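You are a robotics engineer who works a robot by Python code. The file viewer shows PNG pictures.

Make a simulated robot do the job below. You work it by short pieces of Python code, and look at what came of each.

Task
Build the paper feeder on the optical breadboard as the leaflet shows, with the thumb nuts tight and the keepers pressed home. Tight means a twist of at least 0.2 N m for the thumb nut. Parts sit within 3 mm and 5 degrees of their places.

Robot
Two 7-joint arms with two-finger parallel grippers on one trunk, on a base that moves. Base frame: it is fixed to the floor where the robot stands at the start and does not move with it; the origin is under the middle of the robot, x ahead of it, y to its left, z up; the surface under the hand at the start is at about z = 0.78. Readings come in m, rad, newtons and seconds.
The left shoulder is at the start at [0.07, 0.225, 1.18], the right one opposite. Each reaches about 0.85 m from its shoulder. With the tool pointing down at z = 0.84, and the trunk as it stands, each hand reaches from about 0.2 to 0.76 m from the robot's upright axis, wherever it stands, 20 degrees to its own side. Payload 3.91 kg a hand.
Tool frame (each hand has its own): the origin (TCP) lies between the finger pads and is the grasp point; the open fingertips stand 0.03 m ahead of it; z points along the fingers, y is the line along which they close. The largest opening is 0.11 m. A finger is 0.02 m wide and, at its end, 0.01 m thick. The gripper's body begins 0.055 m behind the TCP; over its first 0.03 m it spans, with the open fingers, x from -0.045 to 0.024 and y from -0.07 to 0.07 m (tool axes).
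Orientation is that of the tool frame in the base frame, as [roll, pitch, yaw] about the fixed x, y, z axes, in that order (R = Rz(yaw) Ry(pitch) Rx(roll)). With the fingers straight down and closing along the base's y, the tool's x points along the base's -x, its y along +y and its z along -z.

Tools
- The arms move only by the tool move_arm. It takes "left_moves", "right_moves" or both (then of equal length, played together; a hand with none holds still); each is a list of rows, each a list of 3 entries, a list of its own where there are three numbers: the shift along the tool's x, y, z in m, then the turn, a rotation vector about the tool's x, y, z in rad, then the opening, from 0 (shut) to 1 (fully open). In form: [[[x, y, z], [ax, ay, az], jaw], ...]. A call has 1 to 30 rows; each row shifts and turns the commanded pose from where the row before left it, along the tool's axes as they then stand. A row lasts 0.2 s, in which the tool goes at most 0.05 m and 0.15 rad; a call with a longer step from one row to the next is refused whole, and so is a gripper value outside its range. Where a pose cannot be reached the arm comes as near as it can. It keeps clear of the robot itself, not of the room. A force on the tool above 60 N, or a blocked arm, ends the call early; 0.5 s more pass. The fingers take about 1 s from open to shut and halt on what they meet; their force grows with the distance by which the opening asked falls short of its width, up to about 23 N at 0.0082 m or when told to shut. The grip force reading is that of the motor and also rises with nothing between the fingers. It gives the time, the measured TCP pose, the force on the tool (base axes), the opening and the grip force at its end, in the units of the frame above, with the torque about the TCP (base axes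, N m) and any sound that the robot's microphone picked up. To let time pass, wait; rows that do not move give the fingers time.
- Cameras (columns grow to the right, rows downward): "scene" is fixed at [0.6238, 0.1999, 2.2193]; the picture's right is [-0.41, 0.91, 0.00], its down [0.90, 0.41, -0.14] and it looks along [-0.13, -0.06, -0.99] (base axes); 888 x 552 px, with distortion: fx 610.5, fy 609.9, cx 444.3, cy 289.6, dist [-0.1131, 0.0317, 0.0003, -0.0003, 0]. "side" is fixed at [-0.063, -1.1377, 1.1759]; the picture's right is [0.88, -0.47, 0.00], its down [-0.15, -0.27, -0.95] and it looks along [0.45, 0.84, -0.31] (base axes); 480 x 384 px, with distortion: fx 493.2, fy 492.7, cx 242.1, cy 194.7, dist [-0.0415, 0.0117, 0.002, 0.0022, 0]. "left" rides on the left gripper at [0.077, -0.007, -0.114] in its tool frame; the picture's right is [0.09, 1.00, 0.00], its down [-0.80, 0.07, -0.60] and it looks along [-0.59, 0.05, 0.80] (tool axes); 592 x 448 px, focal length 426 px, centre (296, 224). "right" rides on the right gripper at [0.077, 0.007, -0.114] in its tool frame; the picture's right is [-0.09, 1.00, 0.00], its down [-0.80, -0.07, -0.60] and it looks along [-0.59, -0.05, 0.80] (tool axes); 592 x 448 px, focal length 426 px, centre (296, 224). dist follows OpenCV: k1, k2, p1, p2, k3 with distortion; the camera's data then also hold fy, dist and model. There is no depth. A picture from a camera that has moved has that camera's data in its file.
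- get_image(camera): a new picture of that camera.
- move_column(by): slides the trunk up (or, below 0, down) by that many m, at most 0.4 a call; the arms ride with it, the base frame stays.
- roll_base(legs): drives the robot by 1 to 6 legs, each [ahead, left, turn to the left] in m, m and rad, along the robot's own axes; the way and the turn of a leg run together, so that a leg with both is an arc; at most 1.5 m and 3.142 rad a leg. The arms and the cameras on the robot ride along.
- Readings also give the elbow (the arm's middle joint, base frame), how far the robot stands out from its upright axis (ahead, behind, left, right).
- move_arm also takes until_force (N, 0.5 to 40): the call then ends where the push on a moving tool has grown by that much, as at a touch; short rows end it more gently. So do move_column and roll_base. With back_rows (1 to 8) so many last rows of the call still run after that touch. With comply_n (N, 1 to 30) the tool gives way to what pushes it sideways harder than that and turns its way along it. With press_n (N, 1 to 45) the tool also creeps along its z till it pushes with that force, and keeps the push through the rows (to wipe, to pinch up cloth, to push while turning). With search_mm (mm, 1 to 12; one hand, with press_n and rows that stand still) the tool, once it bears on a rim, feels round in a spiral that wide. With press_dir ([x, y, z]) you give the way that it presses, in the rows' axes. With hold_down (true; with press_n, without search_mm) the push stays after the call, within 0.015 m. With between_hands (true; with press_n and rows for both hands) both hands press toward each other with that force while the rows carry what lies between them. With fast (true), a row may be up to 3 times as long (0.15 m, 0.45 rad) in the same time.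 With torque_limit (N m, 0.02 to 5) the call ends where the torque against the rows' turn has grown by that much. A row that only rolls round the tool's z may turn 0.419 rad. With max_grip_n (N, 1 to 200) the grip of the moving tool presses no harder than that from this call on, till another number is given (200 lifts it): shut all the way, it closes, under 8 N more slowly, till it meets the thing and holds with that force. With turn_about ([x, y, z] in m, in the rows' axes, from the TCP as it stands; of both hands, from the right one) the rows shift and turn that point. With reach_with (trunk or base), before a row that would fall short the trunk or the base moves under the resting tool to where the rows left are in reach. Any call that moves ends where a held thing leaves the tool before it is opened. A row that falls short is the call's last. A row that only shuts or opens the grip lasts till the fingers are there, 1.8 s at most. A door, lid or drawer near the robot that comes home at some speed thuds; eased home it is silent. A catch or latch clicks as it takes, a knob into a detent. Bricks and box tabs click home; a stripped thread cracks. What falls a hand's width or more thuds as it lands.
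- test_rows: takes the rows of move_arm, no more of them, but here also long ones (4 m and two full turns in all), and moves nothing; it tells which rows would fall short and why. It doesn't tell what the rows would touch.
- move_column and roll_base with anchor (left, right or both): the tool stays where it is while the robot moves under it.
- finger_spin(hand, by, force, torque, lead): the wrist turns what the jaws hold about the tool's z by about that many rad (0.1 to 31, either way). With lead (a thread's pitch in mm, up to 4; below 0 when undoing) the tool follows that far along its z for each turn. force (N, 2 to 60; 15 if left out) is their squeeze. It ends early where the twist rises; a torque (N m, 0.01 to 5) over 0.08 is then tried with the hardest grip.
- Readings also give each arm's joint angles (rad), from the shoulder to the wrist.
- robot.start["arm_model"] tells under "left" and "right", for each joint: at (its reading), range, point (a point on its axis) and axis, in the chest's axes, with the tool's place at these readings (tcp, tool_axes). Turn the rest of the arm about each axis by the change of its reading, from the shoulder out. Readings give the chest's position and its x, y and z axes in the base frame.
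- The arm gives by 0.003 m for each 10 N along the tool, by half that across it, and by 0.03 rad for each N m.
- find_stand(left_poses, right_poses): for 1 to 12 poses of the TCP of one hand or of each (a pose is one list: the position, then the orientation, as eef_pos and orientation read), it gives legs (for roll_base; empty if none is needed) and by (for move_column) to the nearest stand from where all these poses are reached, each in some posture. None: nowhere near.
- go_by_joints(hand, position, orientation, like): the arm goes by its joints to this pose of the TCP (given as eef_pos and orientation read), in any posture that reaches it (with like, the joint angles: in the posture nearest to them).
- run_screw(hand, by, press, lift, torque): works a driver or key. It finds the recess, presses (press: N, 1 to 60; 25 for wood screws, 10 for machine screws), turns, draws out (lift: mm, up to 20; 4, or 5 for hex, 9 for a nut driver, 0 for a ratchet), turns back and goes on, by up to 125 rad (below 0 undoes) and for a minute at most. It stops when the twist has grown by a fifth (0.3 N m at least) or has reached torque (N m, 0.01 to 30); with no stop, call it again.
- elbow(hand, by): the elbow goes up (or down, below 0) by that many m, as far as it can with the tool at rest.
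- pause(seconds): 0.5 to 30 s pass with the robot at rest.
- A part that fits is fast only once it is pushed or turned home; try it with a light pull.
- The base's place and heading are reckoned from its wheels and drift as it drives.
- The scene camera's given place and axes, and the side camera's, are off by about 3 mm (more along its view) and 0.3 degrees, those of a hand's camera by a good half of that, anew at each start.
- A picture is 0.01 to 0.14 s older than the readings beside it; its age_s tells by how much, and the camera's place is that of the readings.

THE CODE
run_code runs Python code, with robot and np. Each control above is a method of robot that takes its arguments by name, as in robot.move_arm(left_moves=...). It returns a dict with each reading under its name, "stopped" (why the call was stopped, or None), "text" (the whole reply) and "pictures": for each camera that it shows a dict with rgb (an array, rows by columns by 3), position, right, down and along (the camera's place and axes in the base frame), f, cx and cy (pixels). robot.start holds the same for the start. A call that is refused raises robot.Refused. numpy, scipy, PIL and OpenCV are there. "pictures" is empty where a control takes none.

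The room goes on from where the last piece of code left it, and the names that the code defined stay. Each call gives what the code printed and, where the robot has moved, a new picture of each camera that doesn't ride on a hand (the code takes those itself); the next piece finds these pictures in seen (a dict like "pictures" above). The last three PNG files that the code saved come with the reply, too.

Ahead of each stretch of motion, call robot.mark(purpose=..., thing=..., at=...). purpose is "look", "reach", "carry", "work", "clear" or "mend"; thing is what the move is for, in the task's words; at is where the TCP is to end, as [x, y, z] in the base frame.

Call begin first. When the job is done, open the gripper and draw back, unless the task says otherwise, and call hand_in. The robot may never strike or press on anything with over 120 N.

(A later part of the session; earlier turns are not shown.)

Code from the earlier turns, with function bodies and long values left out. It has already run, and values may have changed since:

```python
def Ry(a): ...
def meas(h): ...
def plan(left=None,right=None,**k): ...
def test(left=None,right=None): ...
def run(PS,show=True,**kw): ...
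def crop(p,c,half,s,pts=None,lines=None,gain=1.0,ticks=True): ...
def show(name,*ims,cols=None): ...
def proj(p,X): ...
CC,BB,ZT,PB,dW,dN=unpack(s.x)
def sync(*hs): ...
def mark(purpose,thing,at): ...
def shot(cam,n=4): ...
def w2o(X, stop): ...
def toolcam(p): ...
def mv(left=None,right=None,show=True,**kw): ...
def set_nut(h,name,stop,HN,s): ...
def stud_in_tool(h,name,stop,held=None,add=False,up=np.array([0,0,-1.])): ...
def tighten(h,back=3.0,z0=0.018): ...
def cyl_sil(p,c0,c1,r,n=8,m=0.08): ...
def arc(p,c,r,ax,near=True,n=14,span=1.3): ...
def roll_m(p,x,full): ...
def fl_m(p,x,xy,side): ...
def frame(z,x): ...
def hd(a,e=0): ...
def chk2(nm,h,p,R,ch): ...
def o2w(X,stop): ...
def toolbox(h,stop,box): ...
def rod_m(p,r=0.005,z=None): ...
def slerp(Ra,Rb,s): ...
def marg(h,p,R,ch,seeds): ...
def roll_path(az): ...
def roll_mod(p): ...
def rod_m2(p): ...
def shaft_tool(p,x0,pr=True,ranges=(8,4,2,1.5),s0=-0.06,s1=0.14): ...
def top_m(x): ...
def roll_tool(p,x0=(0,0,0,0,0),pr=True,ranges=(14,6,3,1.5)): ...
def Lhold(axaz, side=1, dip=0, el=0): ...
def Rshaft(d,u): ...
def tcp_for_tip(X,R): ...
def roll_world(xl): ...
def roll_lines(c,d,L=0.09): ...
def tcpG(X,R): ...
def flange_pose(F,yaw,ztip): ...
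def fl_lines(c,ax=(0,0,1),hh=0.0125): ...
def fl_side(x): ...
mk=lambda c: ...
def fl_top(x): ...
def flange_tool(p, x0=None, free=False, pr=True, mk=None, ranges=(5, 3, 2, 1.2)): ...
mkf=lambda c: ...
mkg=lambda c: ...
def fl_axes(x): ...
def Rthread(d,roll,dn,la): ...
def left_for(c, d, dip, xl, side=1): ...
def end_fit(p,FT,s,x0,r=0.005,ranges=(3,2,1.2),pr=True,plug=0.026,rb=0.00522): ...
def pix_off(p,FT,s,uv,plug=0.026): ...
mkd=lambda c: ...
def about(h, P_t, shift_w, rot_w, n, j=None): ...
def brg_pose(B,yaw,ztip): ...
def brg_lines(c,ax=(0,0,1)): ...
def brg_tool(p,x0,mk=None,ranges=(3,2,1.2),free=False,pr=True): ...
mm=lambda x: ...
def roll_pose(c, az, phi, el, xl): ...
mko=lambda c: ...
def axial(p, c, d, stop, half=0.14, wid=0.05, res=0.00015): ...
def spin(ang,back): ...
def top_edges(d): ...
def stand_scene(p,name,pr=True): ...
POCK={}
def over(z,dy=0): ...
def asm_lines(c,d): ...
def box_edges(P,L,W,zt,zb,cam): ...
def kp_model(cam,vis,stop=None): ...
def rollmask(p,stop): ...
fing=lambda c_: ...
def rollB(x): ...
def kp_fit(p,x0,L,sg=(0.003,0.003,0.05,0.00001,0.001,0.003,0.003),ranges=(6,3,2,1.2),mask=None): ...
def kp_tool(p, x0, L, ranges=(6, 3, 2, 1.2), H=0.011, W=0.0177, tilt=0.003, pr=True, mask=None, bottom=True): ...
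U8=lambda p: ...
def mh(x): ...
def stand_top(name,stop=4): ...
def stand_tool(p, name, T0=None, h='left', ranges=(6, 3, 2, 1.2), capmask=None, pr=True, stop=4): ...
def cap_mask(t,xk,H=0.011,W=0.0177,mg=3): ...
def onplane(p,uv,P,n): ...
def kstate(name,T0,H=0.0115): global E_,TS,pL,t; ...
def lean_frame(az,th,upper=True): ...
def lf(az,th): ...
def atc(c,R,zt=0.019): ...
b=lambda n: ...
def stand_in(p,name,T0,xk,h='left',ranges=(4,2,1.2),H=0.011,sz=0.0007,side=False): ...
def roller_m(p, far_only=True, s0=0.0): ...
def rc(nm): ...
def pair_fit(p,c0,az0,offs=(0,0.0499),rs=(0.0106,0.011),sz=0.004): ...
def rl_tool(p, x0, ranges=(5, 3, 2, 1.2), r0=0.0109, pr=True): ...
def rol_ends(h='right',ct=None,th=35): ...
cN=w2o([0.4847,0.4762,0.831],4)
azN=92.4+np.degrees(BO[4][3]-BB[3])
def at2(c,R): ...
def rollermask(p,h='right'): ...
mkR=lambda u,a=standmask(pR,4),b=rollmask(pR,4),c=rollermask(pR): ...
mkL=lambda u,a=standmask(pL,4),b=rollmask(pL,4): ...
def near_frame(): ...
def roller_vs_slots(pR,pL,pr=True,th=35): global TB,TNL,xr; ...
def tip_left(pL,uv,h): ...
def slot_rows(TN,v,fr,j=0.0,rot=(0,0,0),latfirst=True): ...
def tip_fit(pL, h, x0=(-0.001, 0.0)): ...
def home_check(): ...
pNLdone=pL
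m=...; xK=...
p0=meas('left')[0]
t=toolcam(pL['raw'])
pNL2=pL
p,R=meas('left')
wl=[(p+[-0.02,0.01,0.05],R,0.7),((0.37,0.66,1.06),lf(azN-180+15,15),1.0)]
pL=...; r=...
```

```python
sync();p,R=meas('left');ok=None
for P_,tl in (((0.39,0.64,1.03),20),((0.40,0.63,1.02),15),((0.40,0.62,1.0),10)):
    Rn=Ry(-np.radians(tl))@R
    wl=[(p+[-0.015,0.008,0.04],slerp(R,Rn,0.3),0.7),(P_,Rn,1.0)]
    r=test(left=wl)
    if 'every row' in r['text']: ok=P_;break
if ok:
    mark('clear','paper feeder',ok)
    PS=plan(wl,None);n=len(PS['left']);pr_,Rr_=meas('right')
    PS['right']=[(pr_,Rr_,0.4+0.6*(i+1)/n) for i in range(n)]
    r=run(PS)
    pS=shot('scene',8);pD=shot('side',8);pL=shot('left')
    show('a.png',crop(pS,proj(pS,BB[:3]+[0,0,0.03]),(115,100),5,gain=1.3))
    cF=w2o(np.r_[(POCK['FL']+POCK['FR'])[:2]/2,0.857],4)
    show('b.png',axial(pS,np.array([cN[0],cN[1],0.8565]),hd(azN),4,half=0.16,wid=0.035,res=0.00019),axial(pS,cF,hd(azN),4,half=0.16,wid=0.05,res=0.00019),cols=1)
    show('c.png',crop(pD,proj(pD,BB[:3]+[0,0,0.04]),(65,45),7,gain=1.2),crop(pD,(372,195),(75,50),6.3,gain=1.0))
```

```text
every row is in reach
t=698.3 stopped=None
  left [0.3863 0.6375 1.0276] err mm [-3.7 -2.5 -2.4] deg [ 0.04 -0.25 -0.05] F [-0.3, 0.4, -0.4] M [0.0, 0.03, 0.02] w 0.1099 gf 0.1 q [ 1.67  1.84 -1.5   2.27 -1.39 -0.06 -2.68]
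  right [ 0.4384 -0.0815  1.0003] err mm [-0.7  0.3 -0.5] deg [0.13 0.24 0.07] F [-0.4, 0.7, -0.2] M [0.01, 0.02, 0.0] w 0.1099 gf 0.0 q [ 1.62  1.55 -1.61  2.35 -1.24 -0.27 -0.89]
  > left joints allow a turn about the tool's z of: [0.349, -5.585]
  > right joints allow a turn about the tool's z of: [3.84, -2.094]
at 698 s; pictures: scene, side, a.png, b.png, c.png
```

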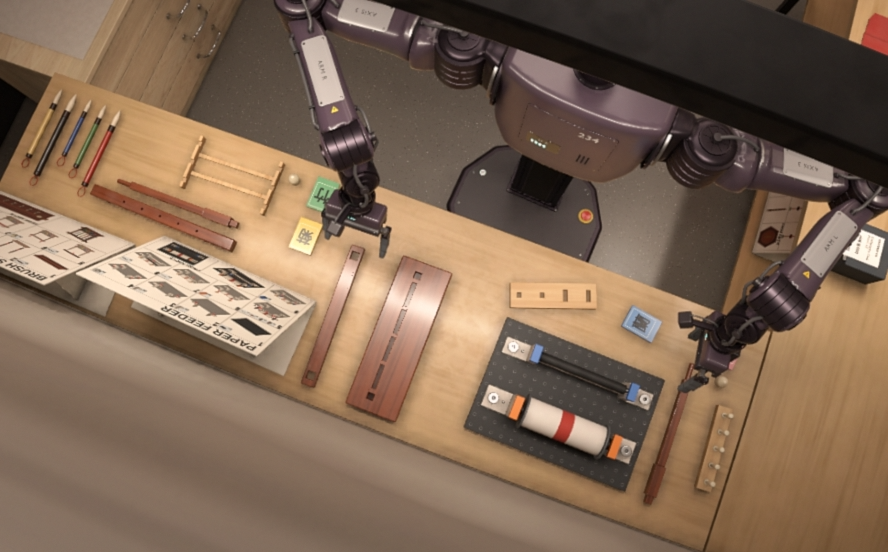

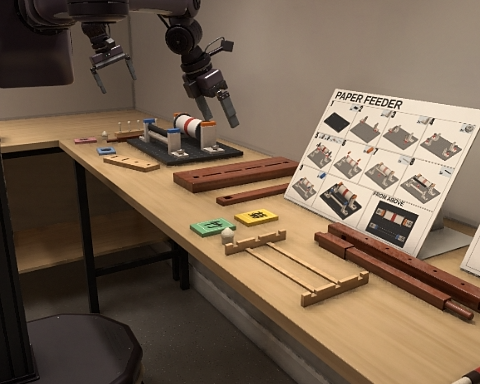

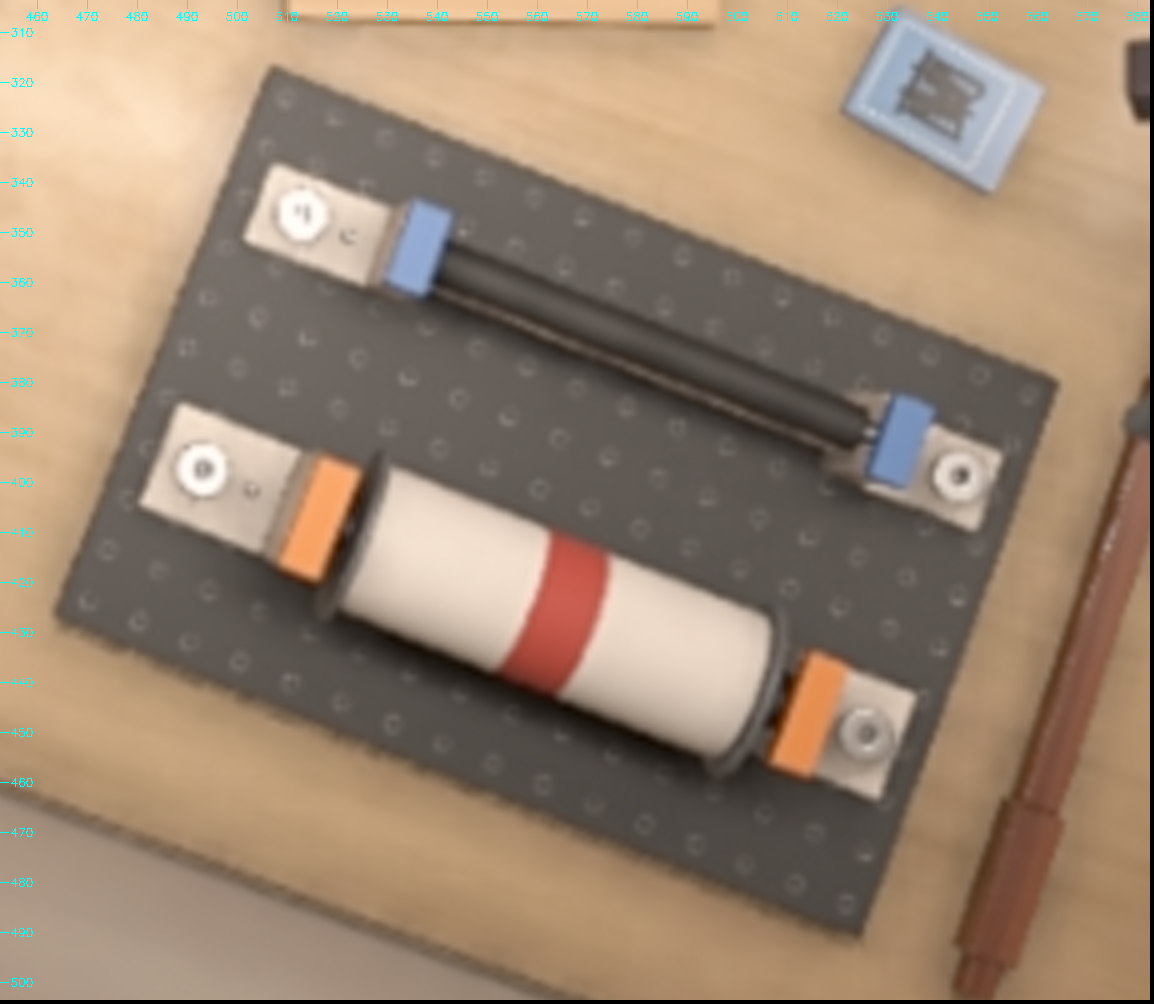

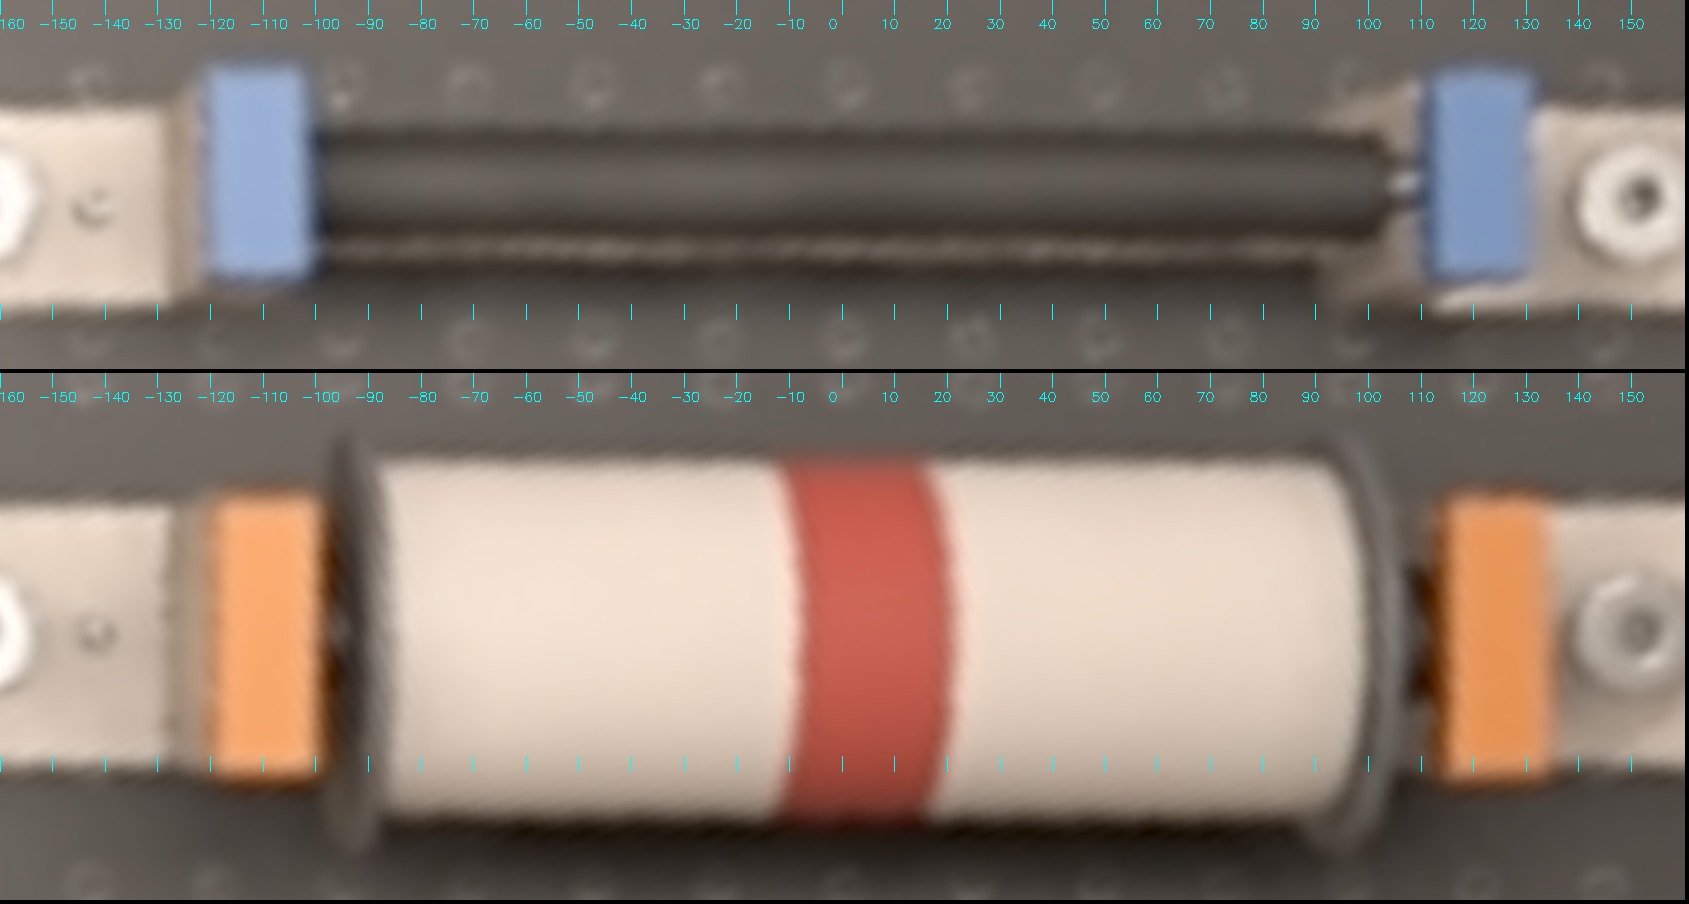

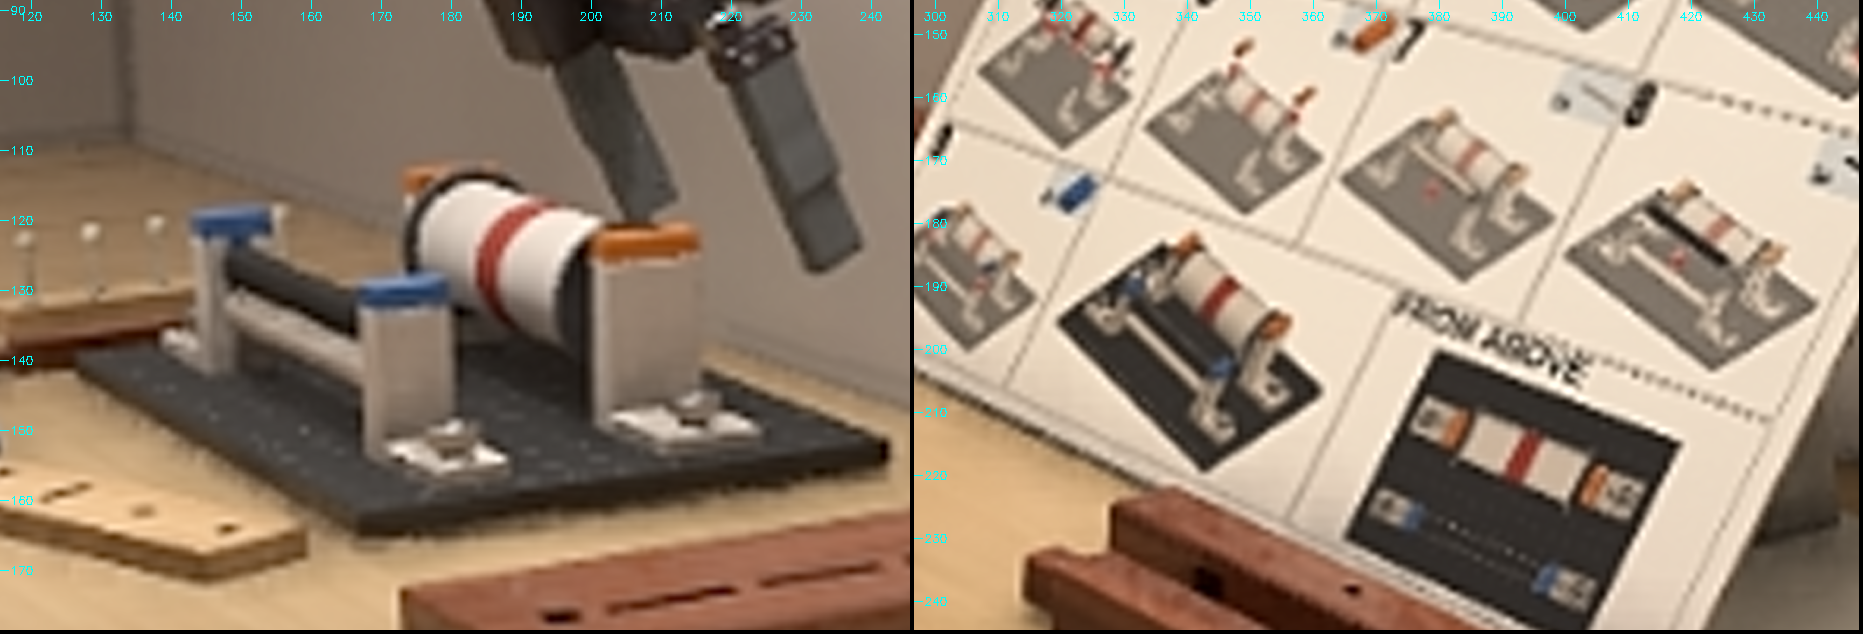

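```python
s0=np.array(robot.start['pictures']['scene']['rgb']).astype(np.float32);s1=pS['rgb'].astype(np.float32)
g=s0.mean()/s1.mean()
dif=np.clip(np.abs(s0-s1*g).max(2)*3,0,255).astype(np.uint8)
show('a.png',s0.astype(np.uint8),U8(pS),np.dstack([dif]*3),cols=2)
```

```text
at 698 s; pictures: a.png
```

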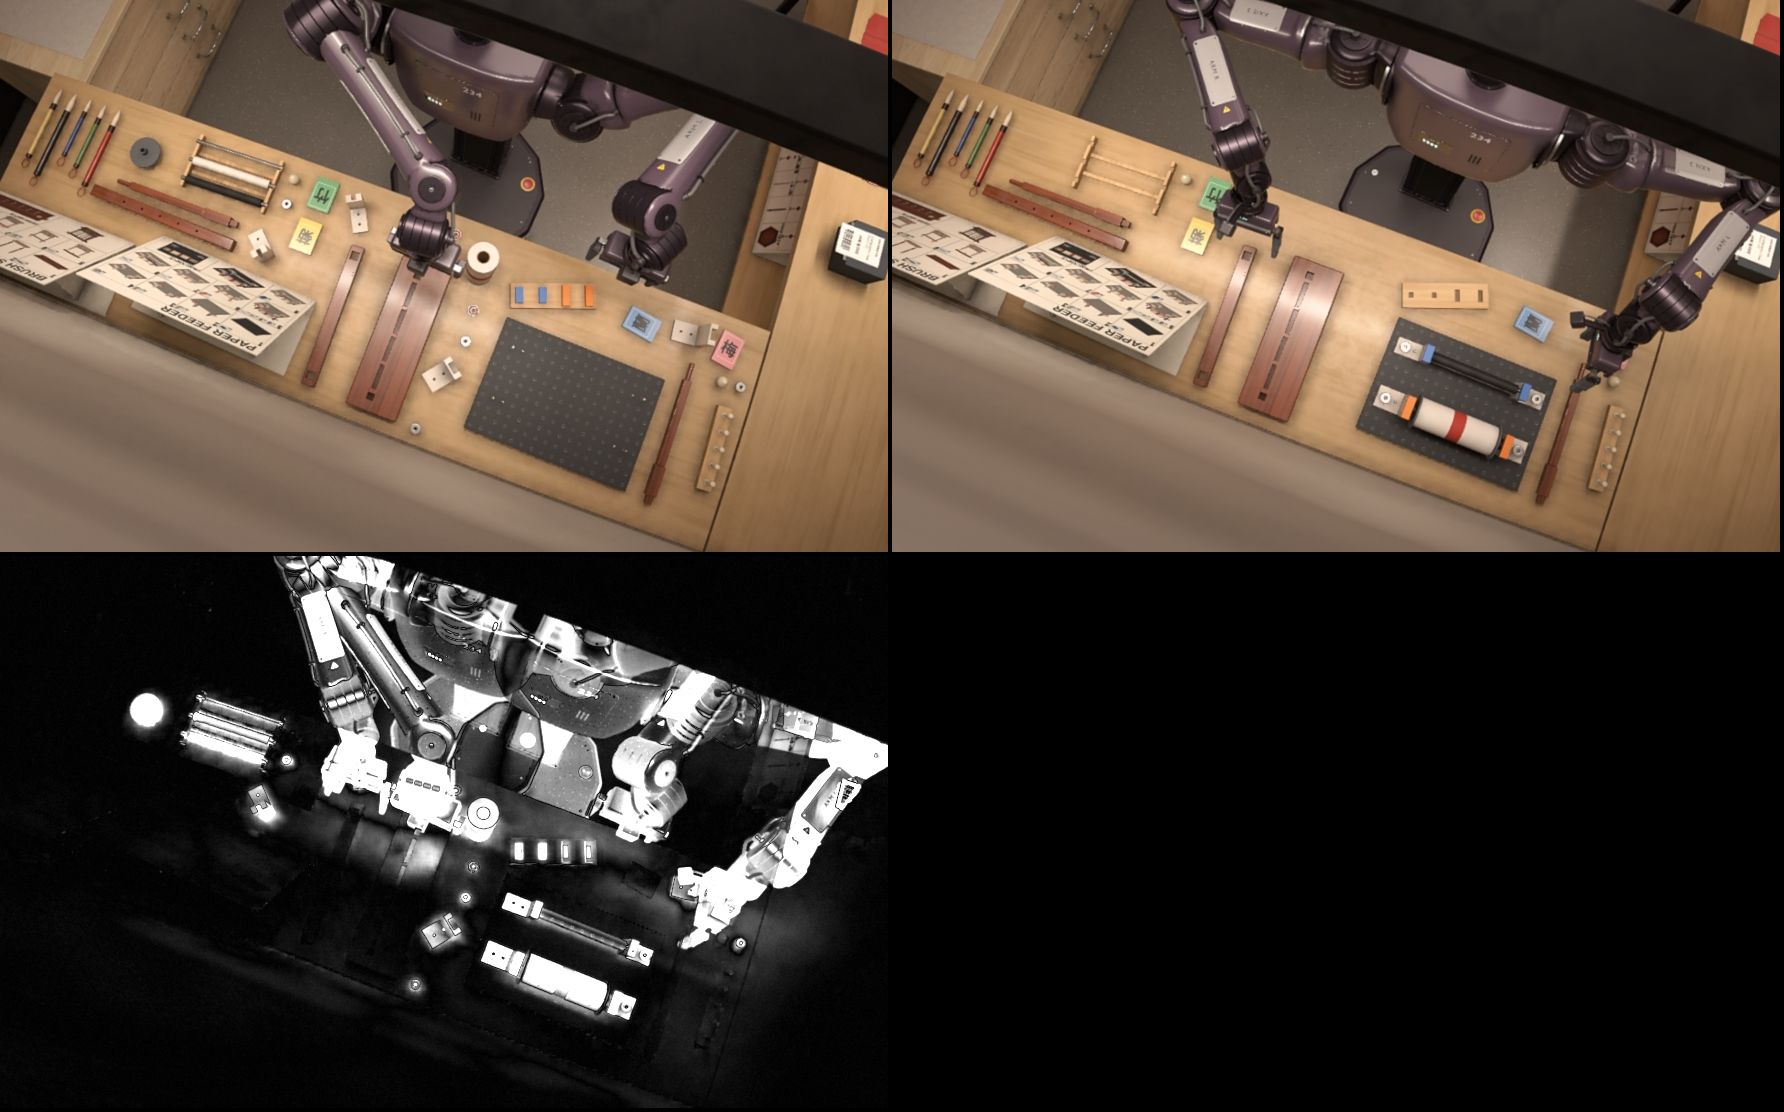

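Request:
hand_in()

```text
Handed in.
```

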